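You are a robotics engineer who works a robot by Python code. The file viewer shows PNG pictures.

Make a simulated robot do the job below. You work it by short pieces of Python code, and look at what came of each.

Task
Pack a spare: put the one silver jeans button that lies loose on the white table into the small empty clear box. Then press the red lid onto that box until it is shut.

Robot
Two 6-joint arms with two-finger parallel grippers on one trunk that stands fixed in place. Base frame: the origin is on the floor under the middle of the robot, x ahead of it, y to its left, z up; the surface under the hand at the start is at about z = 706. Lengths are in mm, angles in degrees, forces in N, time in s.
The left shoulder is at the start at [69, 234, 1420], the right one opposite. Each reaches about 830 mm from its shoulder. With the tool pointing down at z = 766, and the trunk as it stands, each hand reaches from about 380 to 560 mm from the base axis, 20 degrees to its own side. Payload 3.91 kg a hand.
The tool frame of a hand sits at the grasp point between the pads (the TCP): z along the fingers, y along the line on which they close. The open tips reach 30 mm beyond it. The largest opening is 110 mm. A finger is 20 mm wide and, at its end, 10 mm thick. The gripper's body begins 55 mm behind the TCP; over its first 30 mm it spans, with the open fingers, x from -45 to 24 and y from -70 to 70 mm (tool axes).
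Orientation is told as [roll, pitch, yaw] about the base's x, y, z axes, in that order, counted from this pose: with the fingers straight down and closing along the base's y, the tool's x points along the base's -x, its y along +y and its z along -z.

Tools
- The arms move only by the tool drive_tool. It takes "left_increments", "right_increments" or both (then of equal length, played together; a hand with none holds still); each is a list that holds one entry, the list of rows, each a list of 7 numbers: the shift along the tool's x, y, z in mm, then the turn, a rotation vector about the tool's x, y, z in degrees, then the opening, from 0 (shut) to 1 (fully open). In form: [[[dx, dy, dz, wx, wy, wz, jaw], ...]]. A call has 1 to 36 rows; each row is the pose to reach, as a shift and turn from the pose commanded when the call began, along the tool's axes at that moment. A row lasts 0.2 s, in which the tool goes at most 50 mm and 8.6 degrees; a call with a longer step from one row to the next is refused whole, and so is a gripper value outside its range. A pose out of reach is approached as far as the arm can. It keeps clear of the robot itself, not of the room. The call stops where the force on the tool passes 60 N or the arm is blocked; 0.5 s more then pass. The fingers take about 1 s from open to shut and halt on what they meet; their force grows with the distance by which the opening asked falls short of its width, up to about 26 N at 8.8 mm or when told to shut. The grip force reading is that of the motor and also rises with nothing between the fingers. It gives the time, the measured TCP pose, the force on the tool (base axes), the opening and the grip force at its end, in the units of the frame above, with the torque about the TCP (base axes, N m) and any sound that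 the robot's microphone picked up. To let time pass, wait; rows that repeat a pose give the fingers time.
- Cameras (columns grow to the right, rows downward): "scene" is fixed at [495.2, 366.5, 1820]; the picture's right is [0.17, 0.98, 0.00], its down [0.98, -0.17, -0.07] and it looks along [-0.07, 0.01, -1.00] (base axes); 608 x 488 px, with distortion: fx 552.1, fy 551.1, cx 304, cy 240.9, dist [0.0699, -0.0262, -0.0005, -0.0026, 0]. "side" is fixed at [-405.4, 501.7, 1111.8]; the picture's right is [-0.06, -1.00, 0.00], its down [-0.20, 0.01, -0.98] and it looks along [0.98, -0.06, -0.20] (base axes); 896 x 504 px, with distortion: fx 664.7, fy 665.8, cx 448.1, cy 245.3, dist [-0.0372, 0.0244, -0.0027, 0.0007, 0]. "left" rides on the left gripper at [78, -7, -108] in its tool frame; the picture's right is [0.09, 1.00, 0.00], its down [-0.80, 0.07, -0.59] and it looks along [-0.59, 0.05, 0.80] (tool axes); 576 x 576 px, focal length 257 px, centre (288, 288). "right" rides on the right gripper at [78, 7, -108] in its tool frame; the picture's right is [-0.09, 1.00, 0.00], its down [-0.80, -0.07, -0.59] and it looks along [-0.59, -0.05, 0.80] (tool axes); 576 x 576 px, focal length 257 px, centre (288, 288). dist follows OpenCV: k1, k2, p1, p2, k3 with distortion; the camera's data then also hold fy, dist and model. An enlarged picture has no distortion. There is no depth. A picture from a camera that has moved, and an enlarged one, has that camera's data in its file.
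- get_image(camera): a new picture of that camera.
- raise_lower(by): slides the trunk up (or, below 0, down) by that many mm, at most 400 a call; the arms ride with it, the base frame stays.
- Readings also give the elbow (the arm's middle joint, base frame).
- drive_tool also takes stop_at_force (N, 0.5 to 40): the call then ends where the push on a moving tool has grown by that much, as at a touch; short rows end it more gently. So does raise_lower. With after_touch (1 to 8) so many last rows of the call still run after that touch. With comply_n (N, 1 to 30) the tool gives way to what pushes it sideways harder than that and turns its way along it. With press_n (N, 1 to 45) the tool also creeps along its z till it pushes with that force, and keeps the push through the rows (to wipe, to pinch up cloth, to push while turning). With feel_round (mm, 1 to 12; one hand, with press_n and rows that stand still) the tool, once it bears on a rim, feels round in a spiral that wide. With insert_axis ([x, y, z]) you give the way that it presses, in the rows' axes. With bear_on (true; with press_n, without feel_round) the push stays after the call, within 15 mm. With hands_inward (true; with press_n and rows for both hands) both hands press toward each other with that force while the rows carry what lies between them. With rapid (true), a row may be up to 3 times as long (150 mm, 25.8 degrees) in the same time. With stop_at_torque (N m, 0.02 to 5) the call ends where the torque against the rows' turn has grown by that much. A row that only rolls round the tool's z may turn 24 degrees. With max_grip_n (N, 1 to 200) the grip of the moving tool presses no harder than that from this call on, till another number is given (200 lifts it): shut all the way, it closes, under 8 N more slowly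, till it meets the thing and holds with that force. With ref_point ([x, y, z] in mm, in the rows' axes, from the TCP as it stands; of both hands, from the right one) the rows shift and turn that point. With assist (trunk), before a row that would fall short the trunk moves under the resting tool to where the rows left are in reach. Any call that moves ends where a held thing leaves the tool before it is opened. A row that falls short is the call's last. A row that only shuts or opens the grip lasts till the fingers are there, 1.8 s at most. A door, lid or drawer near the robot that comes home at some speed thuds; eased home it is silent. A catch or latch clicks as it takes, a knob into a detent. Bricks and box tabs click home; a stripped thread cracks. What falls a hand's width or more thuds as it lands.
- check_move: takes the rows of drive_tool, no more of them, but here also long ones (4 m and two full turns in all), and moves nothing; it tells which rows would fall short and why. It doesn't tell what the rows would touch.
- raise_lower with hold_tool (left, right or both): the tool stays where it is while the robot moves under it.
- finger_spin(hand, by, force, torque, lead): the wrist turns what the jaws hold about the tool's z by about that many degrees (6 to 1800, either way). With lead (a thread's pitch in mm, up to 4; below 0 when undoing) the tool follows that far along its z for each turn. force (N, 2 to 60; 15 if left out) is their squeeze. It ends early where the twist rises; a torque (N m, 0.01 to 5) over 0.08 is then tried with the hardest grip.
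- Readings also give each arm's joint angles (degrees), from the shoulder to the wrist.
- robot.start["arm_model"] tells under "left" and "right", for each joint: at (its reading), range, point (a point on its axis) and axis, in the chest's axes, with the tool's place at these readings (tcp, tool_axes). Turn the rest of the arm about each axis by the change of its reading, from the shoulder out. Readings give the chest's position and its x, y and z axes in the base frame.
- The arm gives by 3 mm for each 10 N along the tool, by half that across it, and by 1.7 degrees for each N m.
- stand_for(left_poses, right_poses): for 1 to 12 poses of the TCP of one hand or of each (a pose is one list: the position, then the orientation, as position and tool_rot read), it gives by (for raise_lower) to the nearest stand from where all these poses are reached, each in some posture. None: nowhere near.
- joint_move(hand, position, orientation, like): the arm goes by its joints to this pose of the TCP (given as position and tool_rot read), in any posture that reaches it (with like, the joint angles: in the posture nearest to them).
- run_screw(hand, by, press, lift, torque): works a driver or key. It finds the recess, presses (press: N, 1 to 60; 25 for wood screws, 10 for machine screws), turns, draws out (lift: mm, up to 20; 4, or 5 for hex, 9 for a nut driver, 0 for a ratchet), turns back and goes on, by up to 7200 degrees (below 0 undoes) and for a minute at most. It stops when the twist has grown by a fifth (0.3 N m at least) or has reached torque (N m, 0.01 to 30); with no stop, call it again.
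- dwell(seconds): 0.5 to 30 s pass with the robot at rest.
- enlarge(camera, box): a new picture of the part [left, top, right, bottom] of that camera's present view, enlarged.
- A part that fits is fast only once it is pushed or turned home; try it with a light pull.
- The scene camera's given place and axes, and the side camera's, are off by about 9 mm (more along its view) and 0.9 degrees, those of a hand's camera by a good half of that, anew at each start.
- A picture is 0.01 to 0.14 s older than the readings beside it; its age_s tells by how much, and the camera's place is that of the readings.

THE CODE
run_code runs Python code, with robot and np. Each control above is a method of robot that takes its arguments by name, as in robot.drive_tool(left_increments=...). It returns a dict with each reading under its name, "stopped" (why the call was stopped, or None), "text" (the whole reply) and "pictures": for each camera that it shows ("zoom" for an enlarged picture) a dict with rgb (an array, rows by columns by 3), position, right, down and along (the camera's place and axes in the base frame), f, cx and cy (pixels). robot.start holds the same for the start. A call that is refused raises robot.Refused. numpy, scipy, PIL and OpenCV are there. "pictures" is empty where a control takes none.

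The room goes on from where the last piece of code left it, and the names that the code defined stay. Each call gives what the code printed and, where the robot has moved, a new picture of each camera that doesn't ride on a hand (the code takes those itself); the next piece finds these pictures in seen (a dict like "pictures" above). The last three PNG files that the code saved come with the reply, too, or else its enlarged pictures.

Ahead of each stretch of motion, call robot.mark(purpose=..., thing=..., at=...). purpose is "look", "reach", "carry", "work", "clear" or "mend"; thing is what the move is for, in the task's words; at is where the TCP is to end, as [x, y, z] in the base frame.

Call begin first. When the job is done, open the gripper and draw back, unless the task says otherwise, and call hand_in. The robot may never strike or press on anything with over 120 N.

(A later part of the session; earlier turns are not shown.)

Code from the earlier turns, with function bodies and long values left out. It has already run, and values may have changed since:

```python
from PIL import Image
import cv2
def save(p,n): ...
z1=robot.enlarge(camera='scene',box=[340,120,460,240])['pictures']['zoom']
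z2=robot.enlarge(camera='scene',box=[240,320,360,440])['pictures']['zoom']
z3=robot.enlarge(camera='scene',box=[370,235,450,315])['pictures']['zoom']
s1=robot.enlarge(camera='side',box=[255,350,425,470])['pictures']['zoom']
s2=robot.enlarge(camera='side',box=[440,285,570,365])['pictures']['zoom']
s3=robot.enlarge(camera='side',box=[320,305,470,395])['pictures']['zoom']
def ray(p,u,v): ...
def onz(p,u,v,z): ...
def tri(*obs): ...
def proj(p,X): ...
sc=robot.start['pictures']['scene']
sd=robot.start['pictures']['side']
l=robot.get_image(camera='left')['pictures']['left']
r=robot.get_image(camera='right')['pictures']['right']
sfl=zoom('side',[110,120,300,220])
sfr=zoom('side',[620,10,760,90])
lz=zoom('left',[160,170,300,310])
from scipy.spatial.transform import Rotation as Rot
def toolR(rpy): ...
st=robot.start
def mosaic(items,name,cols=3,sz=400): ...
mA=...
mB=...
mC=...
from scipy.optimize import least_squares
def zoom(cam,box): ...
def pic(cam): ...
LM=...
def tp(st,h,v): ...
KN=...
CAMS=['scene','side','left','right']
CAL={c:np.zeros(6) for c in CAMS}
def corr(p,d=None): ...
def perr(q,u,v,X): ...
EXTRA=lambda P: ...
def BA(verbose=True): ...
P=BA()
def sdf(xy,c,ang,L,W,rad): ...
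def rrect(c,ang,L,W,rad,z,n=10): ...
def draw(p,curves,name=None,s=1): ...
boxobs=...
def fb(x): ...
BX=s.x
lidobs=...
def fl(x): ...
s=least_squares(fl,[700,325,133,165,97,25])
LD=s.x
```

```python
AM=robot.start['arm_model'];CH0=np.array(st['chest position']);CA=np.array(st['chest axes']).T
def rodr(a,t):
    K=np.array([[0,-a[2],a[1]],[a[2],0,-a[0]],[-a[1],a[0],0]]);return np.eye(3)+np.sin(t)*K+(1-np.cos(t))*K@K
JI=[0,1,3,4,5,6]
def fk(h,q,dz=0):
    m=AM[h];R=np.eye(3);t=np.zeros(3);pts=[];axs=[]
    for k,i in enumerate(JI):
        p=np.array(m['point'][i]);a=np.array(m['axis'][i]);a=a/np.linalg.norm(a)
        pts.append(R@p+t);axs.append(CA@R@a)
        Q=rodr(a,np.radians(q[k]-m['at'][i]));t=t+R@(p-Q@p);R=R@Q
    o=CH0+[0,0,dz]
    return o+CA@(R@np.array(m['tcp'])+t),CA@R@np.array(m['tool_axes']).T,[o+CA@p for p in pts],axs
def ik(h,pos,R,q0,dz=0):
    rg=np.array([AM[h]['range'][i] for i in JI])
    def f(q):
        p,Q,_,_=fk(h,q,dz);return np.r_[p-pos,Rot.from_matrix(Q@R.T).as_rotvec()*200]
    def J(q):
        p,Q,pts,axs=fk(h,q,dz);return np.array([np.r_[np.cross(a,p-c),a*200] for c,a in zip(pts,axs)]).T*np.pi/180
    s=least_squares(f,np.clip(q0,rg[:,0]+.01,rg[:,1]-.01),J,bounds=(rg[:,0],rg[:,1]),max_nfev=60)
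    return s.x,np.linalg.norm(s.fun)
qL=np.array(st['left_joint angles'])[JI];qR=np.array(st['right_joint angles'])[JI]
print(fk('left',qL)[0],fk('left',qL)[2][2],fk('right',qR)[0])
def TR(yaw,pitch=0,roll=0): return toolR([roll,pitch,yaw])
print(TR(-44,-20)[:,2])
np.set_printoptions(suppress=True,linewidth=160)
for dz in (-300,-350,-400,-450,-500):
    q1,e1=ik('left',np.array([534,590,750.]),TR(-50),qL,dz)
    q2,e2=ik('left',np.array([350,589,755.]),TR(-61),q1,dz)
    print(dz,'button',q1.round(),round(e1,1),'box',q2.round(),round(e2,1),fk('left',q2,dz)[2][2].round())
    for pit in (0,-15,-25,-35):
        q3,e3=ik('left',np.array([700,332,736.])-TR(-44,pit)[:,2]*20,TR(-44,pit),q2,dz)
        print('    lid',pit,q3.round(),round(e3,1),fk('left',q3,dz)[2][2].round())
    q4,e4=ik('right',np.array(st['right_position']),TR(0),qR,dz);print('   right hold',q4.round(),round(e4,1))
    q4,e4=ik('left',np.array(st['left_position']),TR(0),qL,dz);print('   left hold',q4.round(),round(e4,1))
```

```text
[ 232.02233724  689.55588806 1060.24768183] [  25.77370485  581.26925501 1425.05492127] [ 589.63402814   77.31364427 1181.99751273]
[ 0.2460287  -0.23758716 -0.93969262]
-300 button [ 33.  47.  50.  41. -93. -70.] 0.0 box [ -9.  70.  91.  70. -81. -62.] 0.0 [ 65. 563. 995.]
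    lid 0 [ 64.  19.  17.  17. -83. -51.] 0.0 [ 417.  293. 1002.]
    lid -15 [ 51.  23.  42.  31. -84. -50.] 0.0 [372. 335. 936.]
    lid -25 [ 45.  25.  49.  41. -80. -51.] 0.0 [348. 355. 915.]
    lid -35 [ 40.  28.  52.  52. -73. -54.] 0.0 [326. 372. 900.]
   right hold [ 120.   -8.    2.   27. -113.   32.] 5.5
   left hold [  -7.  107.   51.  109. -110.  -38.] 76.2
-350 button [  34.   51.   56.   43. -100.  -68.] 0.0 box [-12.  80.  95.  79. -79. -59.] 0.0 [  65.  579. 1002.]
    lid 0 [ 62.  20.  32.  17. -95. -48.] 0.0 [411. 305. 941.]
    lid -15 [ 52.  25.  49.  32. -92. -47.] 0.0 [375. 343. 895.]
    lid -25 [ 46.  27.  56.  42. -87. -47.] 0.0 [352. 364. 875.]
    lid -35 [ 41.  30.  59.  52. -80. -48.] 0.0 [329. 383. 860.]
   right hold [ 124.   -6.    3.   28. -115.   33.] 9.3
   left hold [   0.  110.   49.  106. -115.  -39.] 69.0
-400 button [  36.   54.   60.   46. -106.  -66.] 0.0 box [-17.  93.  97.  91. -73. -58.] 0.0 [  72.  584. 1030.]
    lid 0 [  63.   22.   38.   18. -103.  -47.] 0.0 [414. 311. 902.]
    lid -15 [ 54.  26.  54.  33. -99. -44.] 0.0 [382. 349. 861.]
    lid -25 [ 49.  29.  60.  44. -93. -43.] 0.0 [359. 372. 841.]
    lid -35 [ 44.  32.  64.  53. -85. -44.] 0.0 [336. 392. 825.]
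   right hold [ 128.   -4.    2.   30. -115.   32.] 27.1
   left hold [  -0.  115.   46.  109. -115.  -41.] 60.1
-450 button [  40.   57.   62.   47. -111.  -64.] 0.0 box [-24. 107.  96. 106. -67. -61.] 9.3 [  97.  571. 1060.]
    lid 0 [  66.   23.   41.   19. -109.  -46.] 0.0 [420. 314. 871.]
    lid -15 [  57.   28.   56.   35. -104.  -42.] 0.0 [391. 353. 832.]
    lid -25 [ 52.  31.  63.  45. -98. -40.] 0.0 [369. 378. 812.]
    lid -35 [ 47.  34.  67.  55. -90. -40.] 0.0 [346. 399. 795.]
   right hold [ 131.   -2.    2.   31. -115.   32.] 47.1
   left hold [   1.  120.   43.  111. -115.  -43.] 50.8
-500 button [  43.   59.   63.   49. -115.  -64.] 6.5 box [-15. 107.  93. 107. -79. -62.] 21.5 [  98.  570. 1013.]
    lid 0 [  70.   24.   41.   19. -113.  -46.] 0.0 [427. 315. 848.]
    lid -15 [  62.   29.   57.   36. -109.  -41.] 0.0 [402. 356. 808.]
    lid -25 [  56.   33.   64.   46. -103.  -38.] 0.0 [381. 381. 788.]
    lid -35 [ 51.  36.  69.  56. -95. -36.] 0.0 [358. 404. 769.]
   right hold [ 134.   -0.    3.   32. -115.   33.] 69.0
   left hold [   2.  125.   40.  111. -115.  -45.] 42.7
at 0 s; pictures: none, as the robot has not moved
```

```python
for pose in ([700,332,756,0,0,-44],[700,332,800,0,0,-44],[695,337,755,0,-15,-44],[693,339,755,0,-25,-44],[660,332,756,0,0,-44],[620,332,756,0,0,-44],[534,590,750,0,0,-50],[350,589,755,0,0,-61],[350,589,830,0,0,-61],[350,589,830,0,-15,-61]):
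    print(pose,robot.stand_for(left_poses=[pose])['text'])
def row(p0,R0_,p,R,jaw):
    return list(map(float,np.r_[R0_.T@(np.array(p)-p0),np.degrees(Rot.from_matrix(R0_.T@R).as_rotvec()),jaw]))
pL=np.array(st['left_position']);RL=toolR(st['left_tool_rot'])
for d in (0,280,300,320,350):
    W=[([534,590,750+d],TR(-50)),([534,590,850+d],TR(-50)),([350,589,850+d],TR(-61)),([350,589,755+d],TR(-61)),([550,450,860+d],TR(-50)),([700,332,830+d],TR(-44)),([700,332,790+d],TR(-44)),([700,332,756+d],TR(-44))]
    print(d,robot.check_move(left_increments=[[row(pL,RL,p,R,1) for p,R in W]])['text'])
```

```text
[700, 332, 756, 0, 0, -44] by: None
[700, 332, 800, 0, 0, -44] by: None
[695, 337, 755, 0, -15, -44] by: -500.0
[693, 339, 755, 0, -25, -44] by: -500.0
[660, 332, 756, 0, 0, -44] by: -400.0
[620, 332, 756, 0, 0, -44] by: -300.0
[534, 590, 750, 0, 0, -50] by: -400.0
[350, 589, 755, 0, 0, -61] by: -300.0
[350, 589, 830, 0, 0, -61] by: -200.0
[350, 589, 830, 0, -15, -61] by: -200.0
0 left hand would fall short: row 1, 2, 3, 4, 6, 7, 8 (row 1: the arm is stretched; short by 145.0 mm and 16.0 degrees; the last pose is in reach with the trunk moved by -300.0 mm; with assist the robot looks for a place from which the rows are in reach)
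280 left hand would fall short: row 5 (row 5: joint 5 at its end (1 is at the shoulder); short by 12.0 mm and 1.0 degrees; another posture of the arm reaches the last pose; with assist the robot looks for a place from which the rows are in reach)
300 left hand would fall short: row 5, 6 (row 5: joint 5 at its end (1 is at the shoulder); short by 41.0 mm and 2.0 degrees; another posture of the arm reaches the last pose; with assist the robot looks for a place from which the rows are in reach)
320 left hand would fall short: row 5, 6 (row 5: joint 5 at its end (1 is at the shoulder); short by 57.0 mm and 3.0 degrees; another posture of the arm reaches the last pose; with assist the robot looks for a place from which the rows are in reach)
350 left hand would fall short: row 3, 5, 6, 7, 8 (row 3: the arm can't take that pose from this posture; short by 15.0 mm and 1.0 degrees; another posture of the arm reaches the last pose; with assist the robot looks for a place from which the rows are in reach)
at 0 s; pictures: scene, side
```

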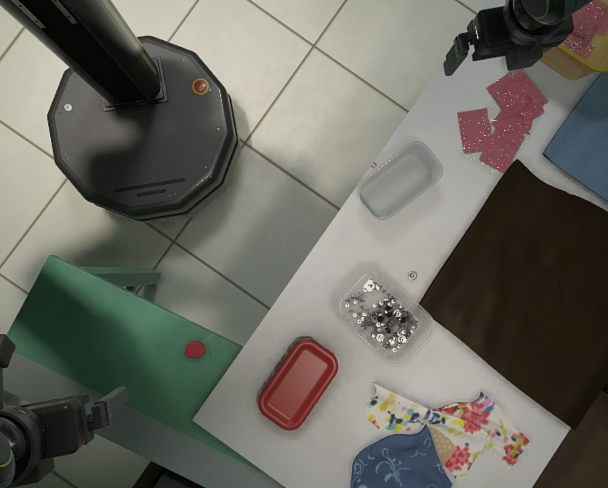

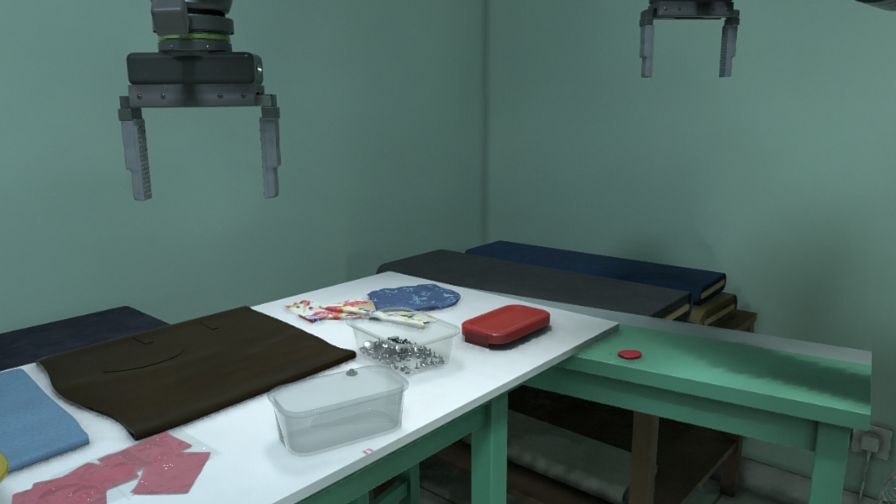

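```python
CH0=np.array(st['chest position'])+[4.3,4.3,-1.5]
for dz in (-270,-285,-300):
  for pit in (0,-10):
    print('dz',dz,'pit',pit);q=qL
    for n,p,R in [('overbtn',[534,590,815],TR(-61)),('btn',[534,590,750],TR(-61)),('mid',[440,590,835],TR(-61)),('overbox',[350,589,835],TR(-61)),('inbox',[350,589,753],TR(-61)),('overbox',[350,589,850],TR(-61,pit)),('m1',[440,525,845],TR(-56,pit)),('m2',[525,460,840],TR(-52,pit)),('m3',[610,395,838],TR(-48,pit)),('overlid',[697,335,810],TR(-44,pit)),('lid',[697,335,756],TR(-44,pit))]:
        q,e=ik('left',np.array(p,float),R,q,dz);print('   ',n,q.round(),round(e,1))
print([onz(corr(sc),u,v,775).round() for u,v in [(338,298),(370,262),(436,322),(402,366)]])
print(tri((corr(z3),90,197),(corr(s3),420,200)))
```

```text
dz -270 pit 0
    overbtn [ 32.  50.  57.  43. -99. -78.] 0.0
    btn [ 32.  46.  48.  40. -90. -82.] 0.0
    mid [ 12.  63.  82.  62. -98. -66.] 0.0
    overbox [-14.  81.  96.  80. -78. -58.] 0.0
    inbox [ -9.  65.  89.  65. -81. -64.] 0.0
    overbox [-15.  85.  97.  83. -76. -57.] 0.0
    m1 [  12.   60.   94.   61. -103.  -49.] 0.0
    m2 [  28.   42.   85.   43. -113.  -48.] 0.0
    m3 [  41.   29.   69.   27. -112.  -48.] 0.0
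    overlid [ 59.  20.  33.  17. -93. -48.] 0.0
    lid [ 63.  18.  13.  16. -78. -51.] 0.0
dz -270 pit -10
    overbtn [ 32.  50.  57.  43. -99. -78.] 0.0
    btn [ 32.  46.  48.  40. -90. -82.] 0.0
    mid [ 12.  63.  82.  62. -98. -66.] 0.0
    overbox [-14.  81.  96.  80. -78. -58.] 0.0
    inbox [ -9.  65.  89.  65. -81. -64.] 0.0
    overbox [-21.  89.  93.  99. -66. -67.] 0.0
    m1 [  7.  65.  93.  73. -92. -51.] 0.0
    m2 [  24.   47.   86.   55. -104.  -47.] 0.0
    m3 [  38.   33.   73.   39. -105.  -46.] 0.0
    overlid [ 53.  22.  44.  27. -92. -47.] 0.0
    lid [ 53.  21.  34.  26. -82. -50.] 0.0
dz -285 pit 0
    overbtn [  33.   51.   59.   44. -101.  -77.] 0.0
    btn [ 32.  47.  51.  41. -92. -81.] 0.0
    mid [ 12.  65.  83.  64. -99. -65.] 0.0
    overbox [-15.  85.  97.  83. -76. -57.] 0.0
    inbox [-10.  68.  91.  68. -81. -63.] 0.0
    overbox [-17.  89.  98.  87. -74. -57.] 0.0
    m1 [  12.   62.   95.   63. -104.  -48.] 0.0
    m2 [  29.   43.   86.   44. -115.  -47.] 0.0
    m3 [  42.   30.   70.   28. -114.  -48.] 0.0
    overlid [ 59.  20.  36.  17. -96. -47.] 0.0
    lid [ 61.  19.  22.  17. -84. -50.] 0.0
dz -285 pit -10
    overbtn [  33.   51.   59.   44. -101.  -77.] 0.0
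    btn [ 32.  47.  51.  41. -92. -81.] 0.0
    mid [ 12.  65.  83.  64. -99. -65.] 0.0
    overbox [-15.  85.  97.  83. -76. -57.] 0.0
    inbox [-10.  68.  91.  68. -81. -63.] 0.0
    overbox [-24.  94.  94. 104. -62. -68.] 0.0
    m1 [  7.  67.  93.  75. -92. -50.] 0.0
    m2 [  25.   48.   87.   56. -105.  -45.] 0.0
    m3 [  39.   34.   74.   40. -107.  -45.] 0.0
    overlid [ 53.  23.  46.  27. -94. -46.] 0.0
    lid [ 52.  21.  38.  26. -85. -49.] 0.0
dz -300 pit 0
    overbtn [  33.   52.   60.   45. -103.  -77.] 0.0
    btn [ 32.  48.  53.  41. -94. -80.] 0.0
    mid [  13.   67.   83.   66. -100.  -64.] 0.0
    overbox [-17.  89.  98.  87. -74. -57.] 0.0
    inbox [-10.  70.  92.  70. -81. -61.] 0.0
    overbox [-19.  94.  99.  92. -71. -57.] 0.0
    m1 [  13.   64.   96.   65. -105.  -47.] 0.0
    m2 [  29.   45.   87.   46. -115.  -46.] 4.1
    m3 [  43.   31.   71.   29. -115.  -47.] 1.7
    overlid [ 59.  21.  38.  18. -98. -47.] 0.0
    lid [ 60.  19.  27.  17. -88. -49.] 0.0
dz -300 pit -10
    overbtn [  33.   52.   60.   45. -103.  -77.] 0.0
    btn [ 32.  48.  53.  41. -94. -80.] 0.0
    mid [  13.   67.   83.   66. -100.  -64.] 0.0
    overbox [-17.  89.  98.  87. -74. -57.] 0.0
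    inbox [-10.  70.  92.  70. -81. -61.] 0.0
    overbox [-32. 103.  94. 114. -54. -71.] 0.0
    m1 [  8.  69.  94.  77. -93. -49.] 0.0
    m2 [  26.   49.   88.   58. -107.  -44.] 0.0
    m3 [  40.   34.   75.   41. -109.  -44.] 0.0
    overlid [ 53.  23.  48.  27. -96. -46.] 0.0
    lid [ 52.  22.  40.  26. -88. -48.] 0.0
[array([550., 434., 775.]), array([493., 505., 775.]), array([625., 607., 775.]), array([694., 529., 775.])]
(array([505. , 521.5, 779.9]), [10.1, 10.1])
at 0 s; pictures: none, as the robot has not moved
```

```python
from scipy.interpolate import CubicSpline,PchipInterpolator
CMD={'p':pL.copy(),'R':RL.copy(),'j':1.0}
def plan(pts,R=None,jaw=None,vmax=42,n=None,jawspan=(0,1),rotspan=(0,1),bez=False):
    p0,Ra,j0=CMD['p'],CMD['R'],CMD['j'];R=Ra if R is None else R;jaw=j0 if jaw is None else jaw
    W=np.array([p0]+[np.array(p,float) for p in pts]);u=np.linspace(0,1,400)
    if bez:
        from scipy.interpolate import BSpline
        k=min(2,len(W)-1);kn=np.r_[[0]*k,np.linspace(0,1,len(W)-k+1),[1]*k];C=BSpline(kn,W,k)(u)
    else:
        d=np.r_[0,np.cumsum(np.linalg.norm(np.diff(W,axis=0),axis=1)+1e-6)];C=PchipInterpolator(d/d[-1],W)(u)
    S=np.r_[0,np.cumsum(np.linalg.norm(np.diff(C,axis=0),axis=1)+1e-9)]
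    rv=Rot.from_matrix(Ra.T@R).as_rotvec();ang=np.degrees(np.linalg.norm(rv))/(rotspan[1]-rotspan[0])
    if n is None:n=int(np.ceil(max(S[-1]/vmax,ang/8,1)*1.34))
    t=np.linspace(0,1,1001);v=np.clip(np.minimum(t,1-t)/.25,0,1);v=v*v*(3-2*v);s=np.cumsum(v);s/=s[-1]
    rows=[]
    for f in np.interp(np.arange(1,n+1)/n,t,s):
        p=np.array([np.interp(f*S[-1],S,C[:,i]) for i in range(3)])
        fr=np.clip((f-rotspan[0])/(rotspan[1]-rotspan[0]),0,1);fj=np.clip((f-jawspan[0])/(jawspan[1]-jawspan[0]),0,1)
        rows.append(row(p0,Ra,p,Ra@Rot.from_rotvec(rv*fr).as_matrix(),j0+(jaw-j0)*fj))
    return rows,W[-1],R,jaw
def show(o):
    print({k:o[k] for k in ('stopped','time_s','left_position','left_tool_rot','left_force','left_ft_torque','left_opening','left_finger_force','left_joint angles','chest position') if k in o})
def go(pts,R=None,jaw=None,kw={},**a):
    rows,p,R,jaw=plan(pts,R,jaw,**a)
    c=robot.check_move(left_increments=[rows])['text']
    if 'short' in c and 'would fall short:' in c: print('NOT MOVED',c);return None
    o=robot.drive_tool(left_increments=[rows],**kw);show(o)
    if o['stopped']: CMD.update(p=np.array(o['left_position']),R=toolR(o['left_tool_rot']),j=jaw)
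    else: CMD.update(p=p,R=R,j=jaw)
    return o
robot.mark(purpose='reach',thing='silver jeans button',at=[534,590,750])
o=go([[533,590,1095]],TR(-61),0.33)
if o and not o['stopped']:
    o1=o;l1=pic('left');save(l1,'a.png')
    uv=lambda p,X:tuple(proj(corr(p),X)[0])
    m1=mosaic([('left',uv(l1,P['btop']),25),('left',uv(l1,P['tab1']),30),('left',uv(l1,P['stain']),25)] if all(30<c<546 for n in('btop','tab1','stain') for c in uv(l1,P[n])) else [('left',uv(l1,P['btop']),25)],'b.png')
    print({n:np.round(uv(l1,P[n])) for n in P})
```

```text
{'stopped': None, 'time_s': 2.7, 'left_position': [532.0, 588.9, 1094.9], 'left_tool_rot': [0.0, 0.1, -60.8], 'left_force': [1.0, -0.9, 0.6], 'left_ft_torque': [0.04, 0.01, 0.0], 'left_opening': 37.4, 'left_finger_force': 0.0, 'left_joint angles': [31.7, 51.2, 0.0, 59.6, 44.6, -100.2, -76.6], 'chest position': [6.5, 4.8, 1415.8]}
{'corner': array([256., 350.]), 'stain': array([228., 319.]), 'mark': array([145.,  72.]), 'btop': array([292., 151.]), 'p1': array([ 119., -188.]), 'p2': array([ 135., -300.]), 'p3': array([ 175., -257.]), 'p4': array([  86., -371.]), 'p5': array([  62., -575.]), 'p6': array([  63., -674.]), 'tab1': array([268., 272.]), 'tab2': array([291., 268.])}
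at 3 s; pictures: scene, side, a.png, b.png
```

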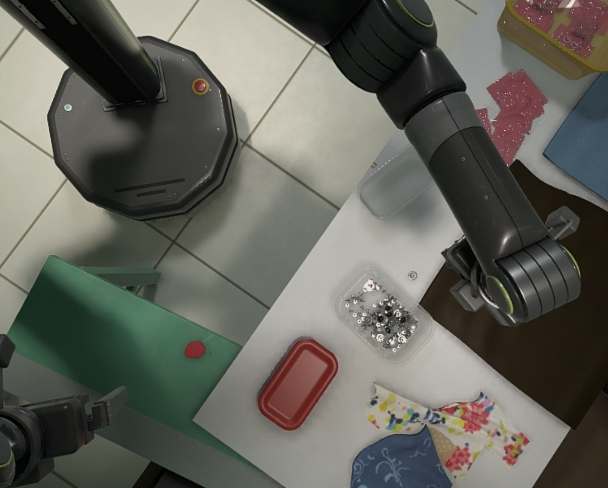

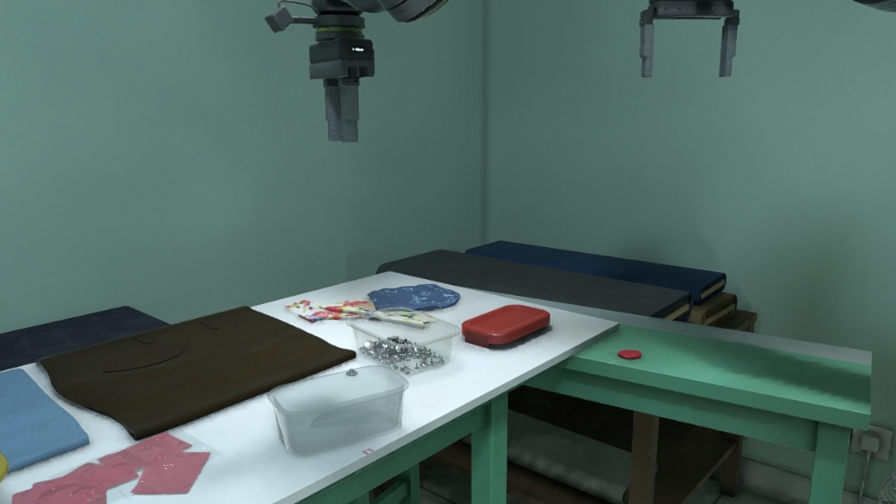

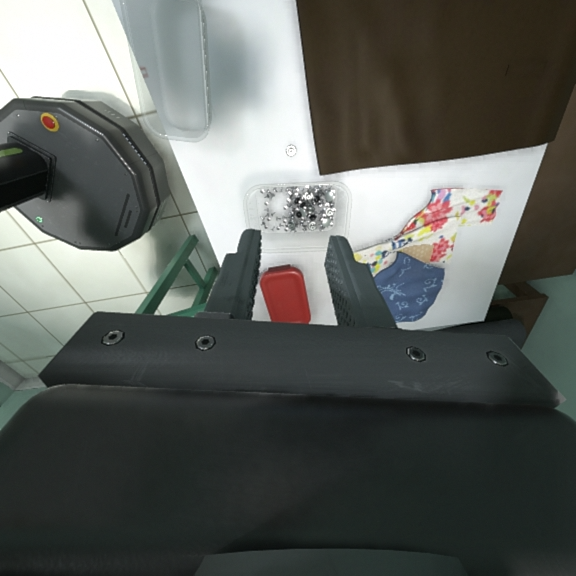

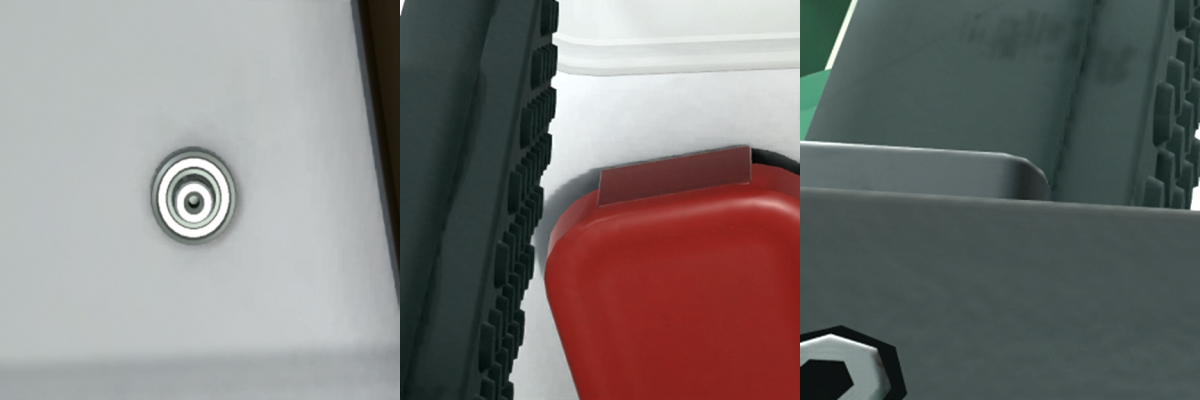

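```python
LM['btop'].append((m1[0],194,202));LM['tab1'].append((m1[1],597,207));LM['tab2'].append((m1[1],751,182))
LM['tab1b']=[(m1[1],601,170),(s2,346,403)];LM['tab2b']=[(m1[1],751,146),(s2,195,360)]
lb1=zoom('left',[95,0,245,150]);save(lb1,'a.png')
o=robot.raise_lower(by=-280);show(o);print(o['right_position']);o2=o
CMD['p']=CMD['p']+[0,0,-280]
l2=pic('left');save(l2,'b.png')
m2=mosaic([('left',uv(l2,P['btop']),30),('left',uv(l2,tp(o,'left',(0,-18.5,30))),30),('left',uv(l2,tp(o,'left',(0,18.5,30))),30),('side',uv(sd,tp(o,'left',(0,0,55))),35)],'c.png',cols=2,sz=500)
```

```text
{'stopped': None, 'time_s': 6.7, 'left_position': [532.2, 590.7, 814.5], 'left_tool_rot': [0.1, 0.0, -60.8], 'left_force': [-0.1, 0.2, -0.2], 'left_ft_torque': [0.02, 0.01, 0.02], 'left_opening': 37.4, 'left_finger_force': 0.1, 'left_joint angles': [32.0, 51.3, 0.0, 59.2, 44.6, -100.0, -76.8], 'chest position': [5.7, 4.3, 1136.6]}
[593.6, 81.0, 900.9]
at 7 s; pictures: scene, side, a.png, b.png, c.png
```

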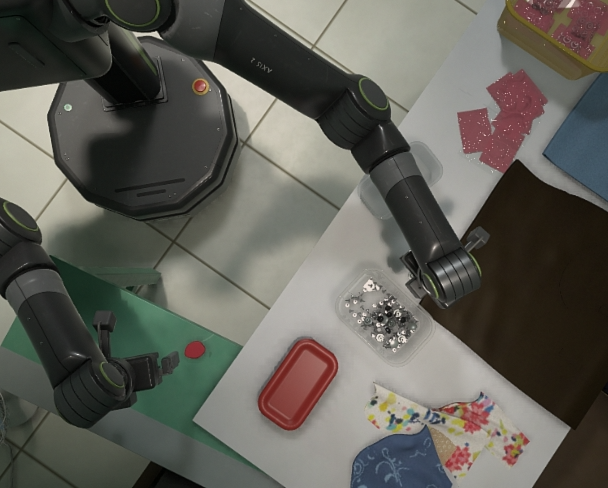

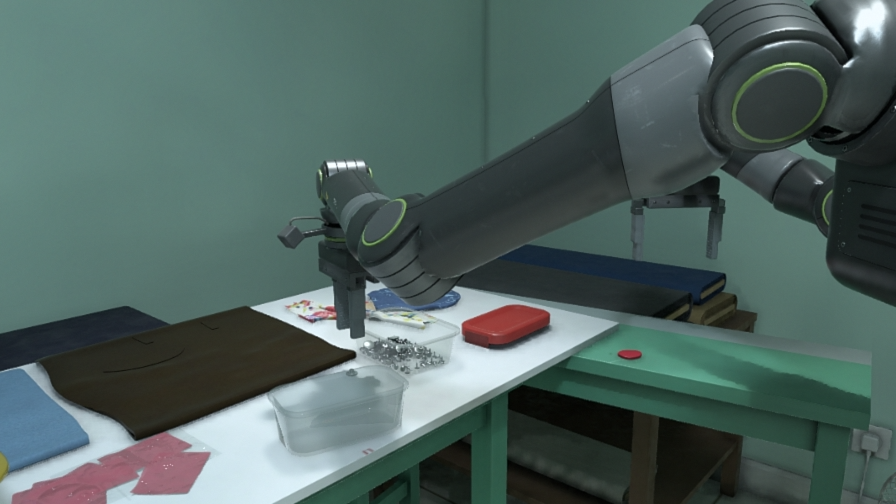

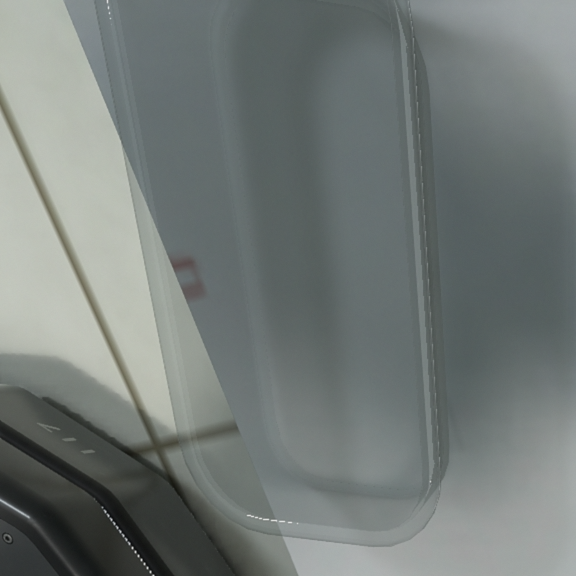

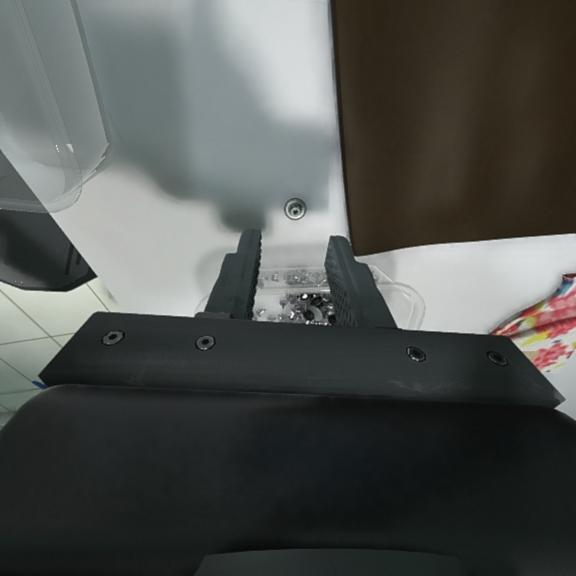

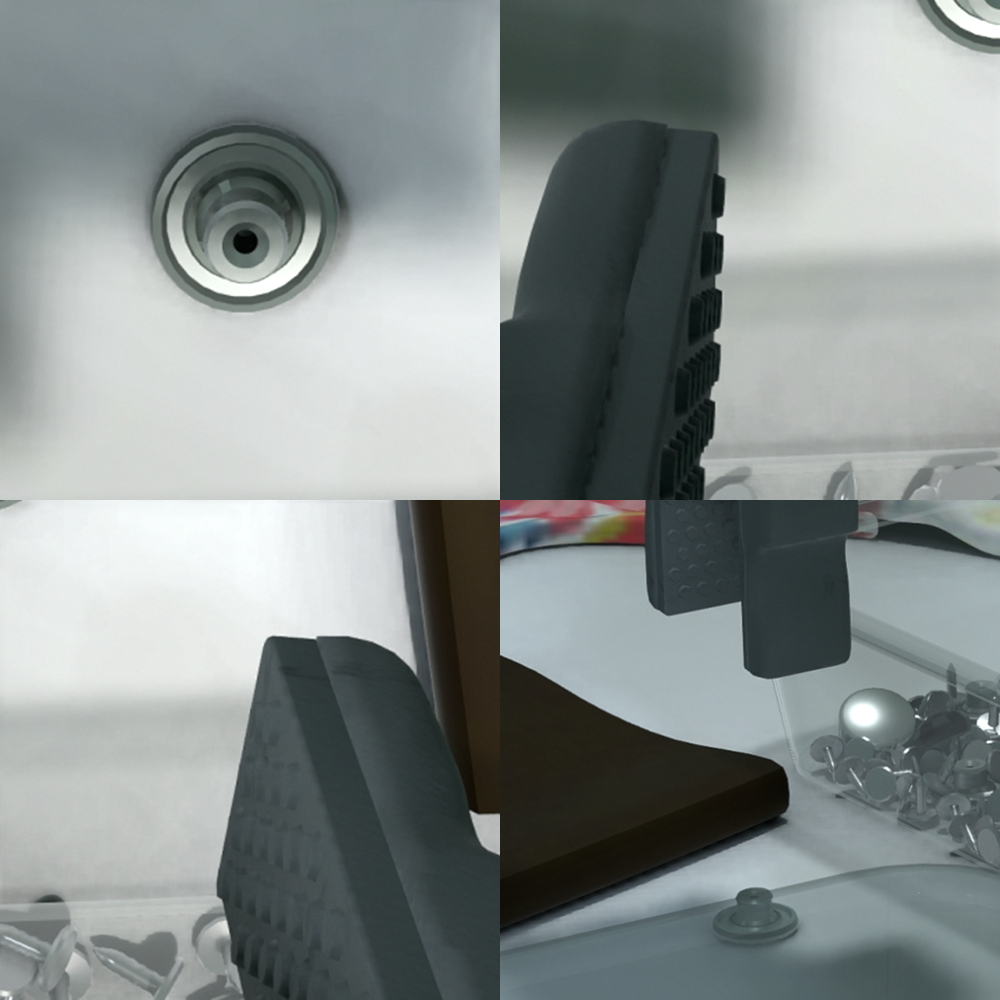

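```python
LM['btop']+= [(m2[0],245,242),(m2[3],754,891)];LM['mark'].append((lb1,186,279))
LM['bdisc']=[(m2[0],246,217),(m1[0],194,195),(z3,319.5,245),(m2[3],756,923),(lz,293,532)]
KN+=[(m2[1],717,132,tp(o2,'left',(10,-18.7,30)),.4),(m2[2],267,636,tp(o2,'left',(10,18.7,30)),.4),(m2[2],216,893,tp(o2,'left',(-10,18.7,30)),.4),(m2[3],665,615,tp(o2,'left',(10,18.7,30)),.4)]
P=BA()
print('disc dia',np.linalg.norm(onz(corr(m2[0]),152,217,P['bdisc'][2])-onz(corr(m2[0]),340,217,P['bdisc'][2])))
lb2=zoom('left',[0,0,220,220]);save(lb2,'a.png')
sb=zoom('side',[335,360,370,385])
circ=lambda c,r,z:np.array([[c[0]+r*np.cos(t),c[1]+r*np.sin(t),z] for t in np.linspace(0,6.28,40)])
print(sb['f'],sb['rgb'].shape)
im=draw(sb,[circ(P['bdisc'],8.9,P['mark'][2])],s=3);c=(np.array(uv(sb,P['bdisc']))*3).astype(int);Image.fromarray(im[c[1]-200:c[1]+200,c[0]-250:c[0]+250]).resize((1000,800)).save('b.png')
```

```text
corner [735.3 117.1 718.1] [0.2, 0.4, 0.2]
stain [618.7 168.4 704.3] [0.4, 0.5, 0.3, 0.3]
mark [301.8 554.3 718.6] [0.3, 0.3, 0.6, 0.8]
btop [533.2 590.9 726. ] [0.4, 0.1, 0.6, 0.7, 0.7, 0.4]
p1 [226.3 738.  719.3] [0.3, 0.2, 0.3]
p2 [227.5 797.5 721.8] [0.0, 0.0]
p3 [260.8 799.8 719.9] [0.2, 0.2, 0.4]
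p4 [187.3 803.3 720.4] [0.1, 0.1]
p5 [163.4 858.  719. ] [0.0, 0.0]
p6 [161.7 882.  720.1] [0.1, 0.1]
tab1 [619.7 374.  741.2] [0.4, 0.2, 0.5]
tab2 [655.1 408.9 739.9] [0.6, 0.6, 0.8]
tab1b [620.2 373.2 718.6] [0.2, 0.2]
tab2b [655.7 409.1 718.6] [0.4, 0.4]
bdisc [533.2 590.8 718.7] [0.9, 0.6, 0.3, 0.5, 0.8]
[0.5, 1.1, 0.9, 1.5, 0.6, 0.6, 0.2, 0.5, 0.9, 1.3, 1.1, 1.1, 0.6, 0.7, 0.6, 1.4, 1.8, 1.3, 1.5, 0.5, 0.8, 0.3]
{'scene': array([ 3.8 , -5.51,  1.09, -0.98,  0.41, -0.1 ]), 'side': array([-0.6 , -4.61, -1.83, -0.42,  0.11,  0.3 ]), 'left': array([-3.04,  2.16,  8.53, -0.03, -0.13,  0.04]), 'right': array([ 2.41,  2.34, 18.21,  0.08, -0.1 , -0.05])}
cost 52.87452186246485
disc dia 17.761283468767473
10102.7 (506, 896, 3)
at 7 s; pictures: a.png, b.png
```

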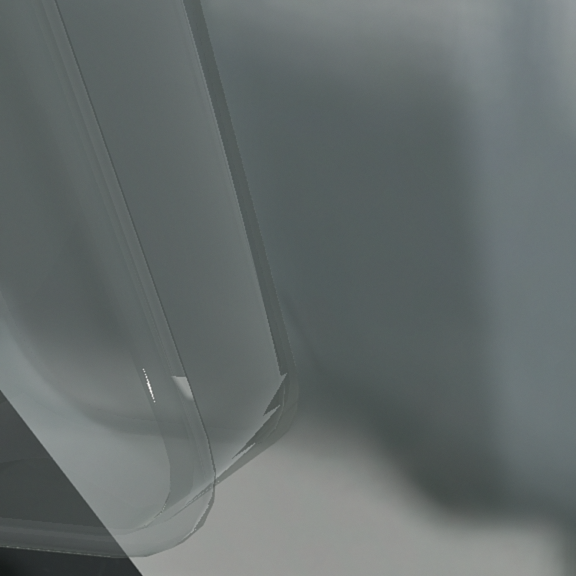

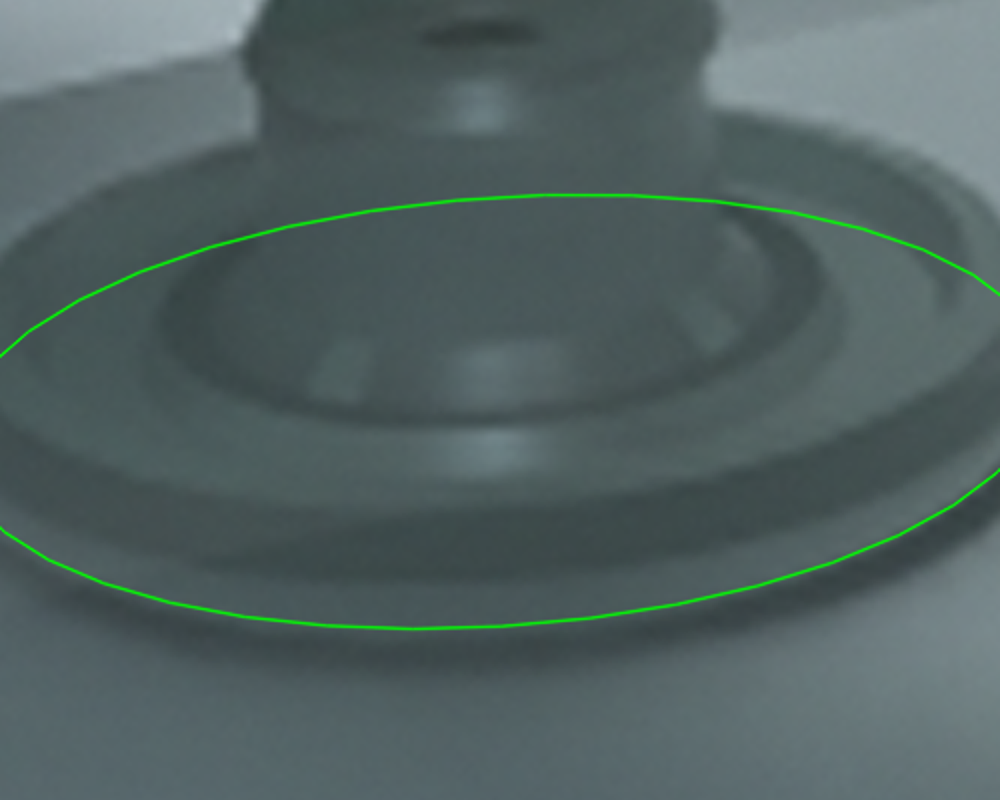

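```python
off=CMD['p']-np.array(o2['left_position']);print(off)
o=go([np.array([533.2,590.8,750.5])+off],jaw=0.27,vmax=20);o3=o
l3=pic('left');save(l3,'a.png')
m3=mosaic([('left',uv(l3,P['btop']),60),('side',uv(sd,P['btop']),18)],'b.png',cols=2,sz=500)
```

```text
[ 0.8 -0.7  0.5]
{'stopped': None, 'time_s': 8.8, 'left_position': [530.6, 588.2, 752.8], 'left_tool_rot': [0.1, 0.3, -60.9], 'left_force': [0.1, 0.3, 0.6], 'left_ft_torque': [0.02, -0.04, -0.02], 'left_opening': 30.6, 'left_finger_force': 0.0, 'left_joint angles': [30.6, 46.9, 0.0, 52.4, 40.8, -92.1, -80.0], 'chest position': [5.9, 4.3, 1136.5]}
at 9 s; pictures: scene, side, a.png, b.png
```

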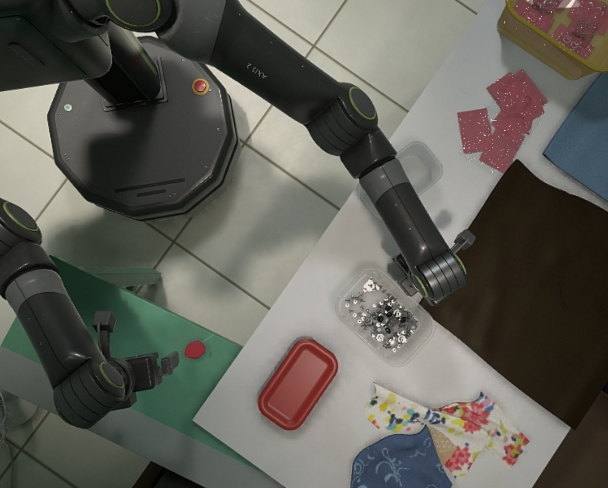

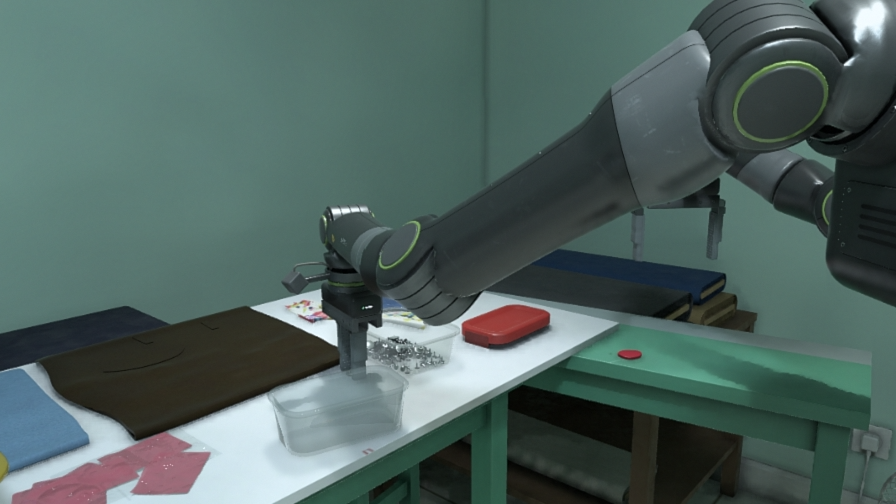

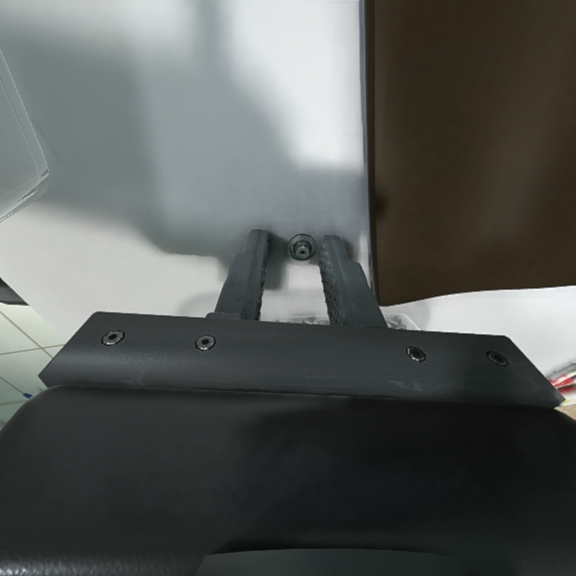

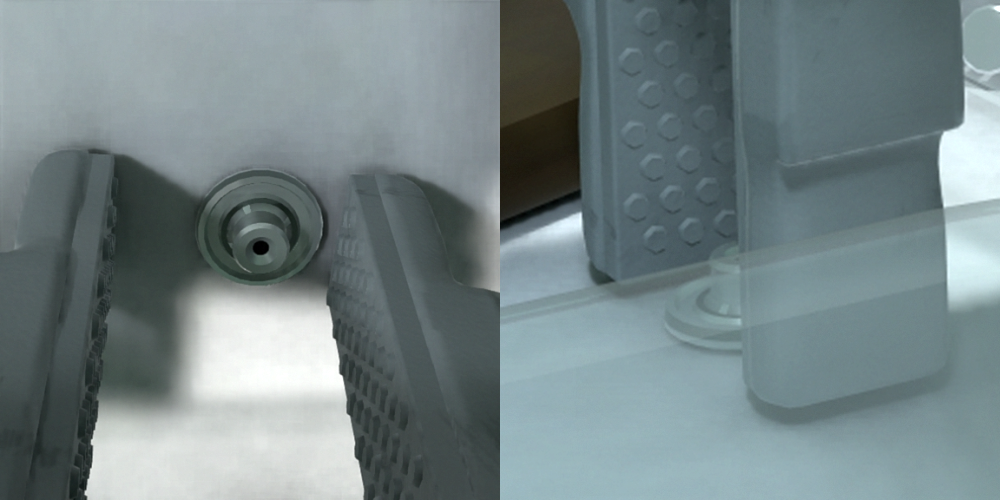

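```python
LM['btop']+= [(m3[0],260,247),(m3[1],735,252)];LM['bdisc'].append((m3[0],260,227))
KN+=[(m3[1],617,280,tp(o3,'left',(10,15.3,30)),.3)]
P=BA()
print(uv(m3[1],tp(o3,'left',(10,15.3,30))),uv(m3[1],tp(o3,'left',(10,-25.3,30))),uv(m3[1],tp(o3,'left',(-10,-25.3,30))),uv(m3[1],P['btop']))
g=robot.get_image(camera='left');print(g['text'])
```

```text
corner [735.4 117.2 719. ] [0.2, 0.4, 0.2]
stain [619.  168.6 705. ] [0.5, 0.6, 0.2, 0.4]
mark [302.2 554.5 719.4] [0.3, 0.3, 0.8, 0.9]
btop [533.5 591.1 727. ] [0.5, 0.5, 0.7, 1.1, 0.5, 0.7, 1.1, 0.6]
p1 [226.7 737.9 720.3] [0.3, 0.3, 0.2]
p2 [227.9 797.6 722.3] [0.0, 0.0]
p3 [261.2 799.5 721.1] [0.3, 0.1, 0.2]
p4 [187.7 803.4 720.9] [0.1, 0.1]
p5 [163.7 858.1 719.6] [0.0, 0.0]
p6 [162.1 882.1 720.7] [0.2, 0.2]
tab1 [619.9 374.  742.2] [0.4, 0.2, 0.5]
tab2 [655.3 408.8 741. ] [0.6, 0.5, 0.8]
tab1b [620.4 373.2 719.6] [0.2, 0.2]
tab2b [655.9 409.1 719.7] [0.4, 0.4]
bdisc [533.7 590.9 719.5] [0.6, 0.9, 0.1, 0.8, 0.9, 1.2]
[0.3, 1.0, 0.9, 1.4, 0.6, 0.6, 0.2, 0.5, 0.6, 1.1, 1.0, 1.1, 0.7, 0.8, 0.5, 1.3, 1.8, 1.3, 1.7, 0.6, 0.9, 1.1, 0.9]
{'scene': array([ 3.52, -5.9 ,  0.67, -1.01,  0.43, -0.09]), 'side': array([-2.7 , -3.2 , -0.03, -0.31,  0.23,  0.35]), 'left': array([-3.23,  2.11,  8.21, -0.11, -0.11,  0.07]), 'right': array([ 2.34,  2.25, 18.18,  0.04, -0.08, -0.03])}
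cost 68.90876482524847
(np.float64(621.3618231004777), np.float64(271.8920360249217)) (np.float64(779.6918213343695), np.float64(399.266115213328)) (np.float64(951.7475950873784), np.float64(357.93810005000523)) (np.float64(740.2376042360593), np.float64(253.06663954329974))
taken
at 9 s; pictures: none, as the robot has not moved
```

```python
def rel(steps,kw={}):
    R=CMD['R'];rows=[list(map(float,np.r_[R.T@np.array(d,float),0,0,0,j])) for d,j in steps]
    o=robot.drive_tool(left_increments=[rows],**kw);print(o['text'].split('right_position')[0]);
    CMD.update(p=np.array(o['left_position']),j=steps[-1][1]);return o
steps=[([1.3,1.3,-.4],.27),([2.5,2.5,-.9],.27)]+[([2.7,2.7,-.9-.6*k],.27) for k in range(1,9)]
o=rel(steps,dict(stop_at_force=2));o4=o
m4=mosaic([('left',uv(l3,P['btop']),60),('side',uv(sd,P['btop']),18)],'b.png',cols=2,sz=500)
```

```text
time_s: 10.7
left_position: [533.2, 591.9, 750.8]
left_tool_rot: [0.1, 0.3, -60.9]
left_force: [0.0, -0.1, 0.0]
left_ft_torque: [-0.01, -0.02, -0.01]
left_opening: 30.6
left_finger_force: 0.0
left_joint angles: [31.8, 46.6, 0.0, 50.1, 40.1, -91.3, -81.1]
left_elbow: [261.6, 473.5, 952.3]
at 11 s; pictures: scene, side, b.png
```

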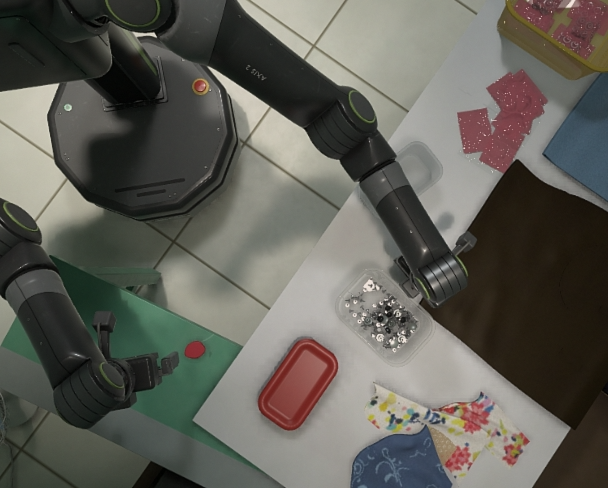

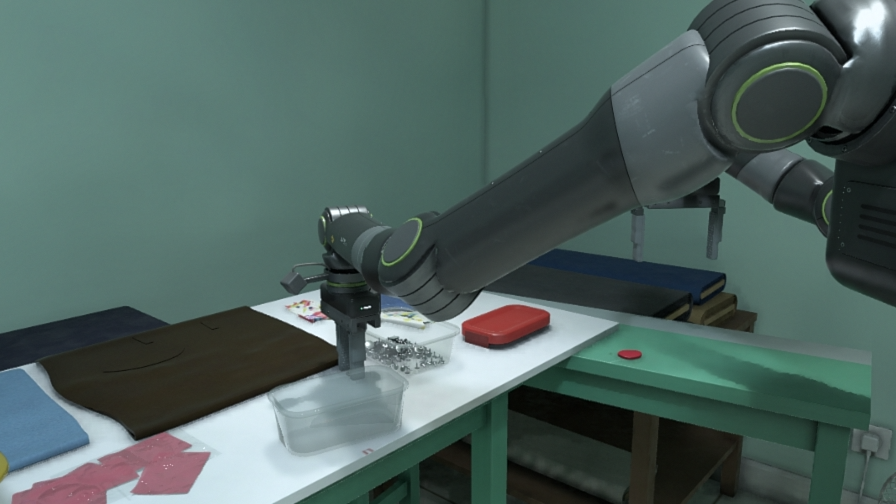

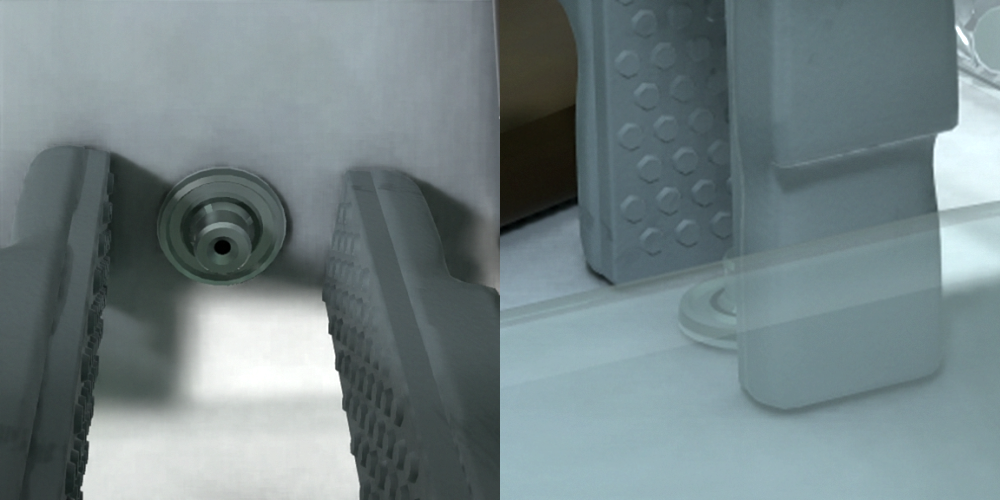

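```python
print(o4['stopped']);print(o4['text'][-500:])
if o4['stopped']:
    o=rel([([0,0,0],0.0)],dict(max_grip_n=12));o5=o
    m5=mosaic([('left',uv(l3,P['btop']),60),('side',uv(sd,P['btop']),18)],'b.png',cols=2,sz=500)
```

```text
stopped in row 7 (left hand): the force on the tool changed by as much as was asked; the commanded pose now lies on the row's line, as far along as the tool got
force: 0.1
right_joint angles: [63.2, -21.9, 0.0, 55.4, -3.8, -115.2, 30.4]
right_elbow: [356.7, -59.0, 988.3]
left joints allow a turn about the tool's z of: [90.0, -250.0]
trunk travel left (down, up): [-631.0, 309.0]
chest position: [5.9, 4.3, 1136.5]
chest axes: [[1.0, -0.0001, -0.0046], [0.0001, 1.0, -0.0029], [0.0046, 0.0029, 1.0]]
stopped in row 7 (left hand): the force on the tool changed by as much as was asked; the commanded pose now lies on the row's line, as far along as the tool got
time_s: 12.3
left_position: [533.8, 591.1, 750.3]
left_tool_rot: [-0.1, 0.2, -61.0]
left_force: [-0.6, 0.4, 2.3]
left_mean force: [0.0, -0.06, 0.59]
left_ft_torque: [0.06, -0.02, -0.01]
left_opening: 16.9
left_finger_force: 10.0
left_joint angles: [32.0, 46.6, 0.0, 49.6, 40.2, -91.3, -81.5]
left_elbow: [263.6, 475.7, 953.0]
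at 12 s; pictures: scene, side, b.png
```

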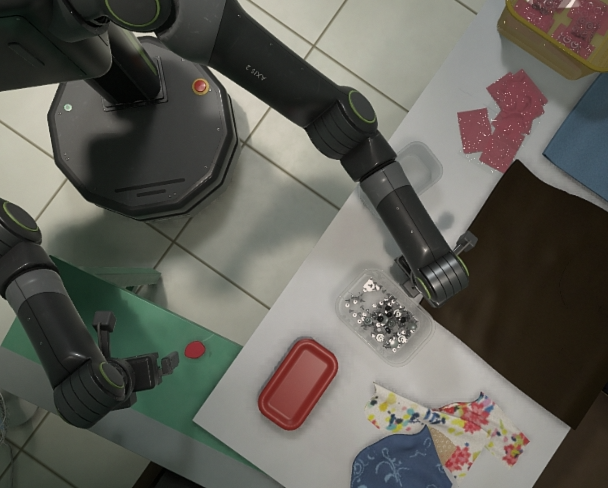

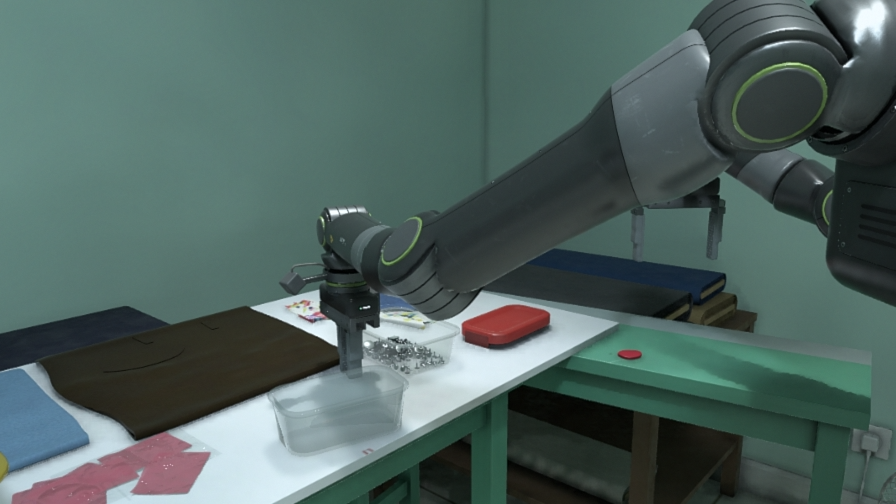

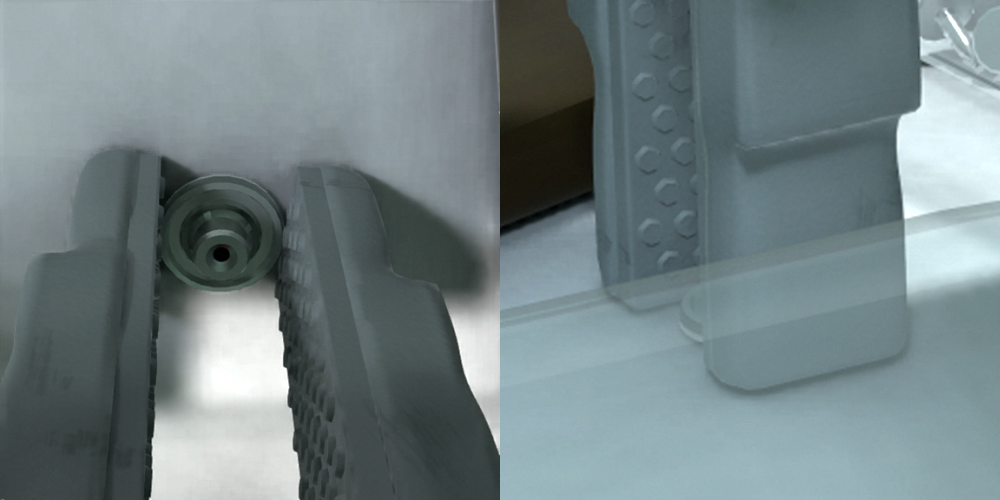

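```python
robot.mark(purpose='carry',thing='silver jeans button',at=[357,576,754])
o=go([[533.8,591,842],[357,576,842]],bez=True,vmax=36);o6=o
l6=pic('left');save(l6,'a.png')
lb6=zoom('left',[130,0,460,330]);save(lb6,'b.png')
sb6=zoom('side',[255,310,425,470]);save(sb6,'c.png')
```

```text
{'stopped': None, 'time_s': 14.4, 'left_position': [358.3, 575.9, 841.7], 'left_tool_rot': [-0.1, 0.1, -61.0], 'left_force': [-1.0, -0.5, -0.5], 'left_ft_torque': [0.05, 0.0, -0.04], 'left_opening': 16.9, 'left_finger_force': 10.4, 'left_joint angles': [-11.9, 82.6, 0.0, 98.8, 81.0, -79.7, -55.0], 'chest position': [4.8, 2.1, 1137.0]}
at 14 s; pictures: scene, side, a.png, b.png, c.png
```

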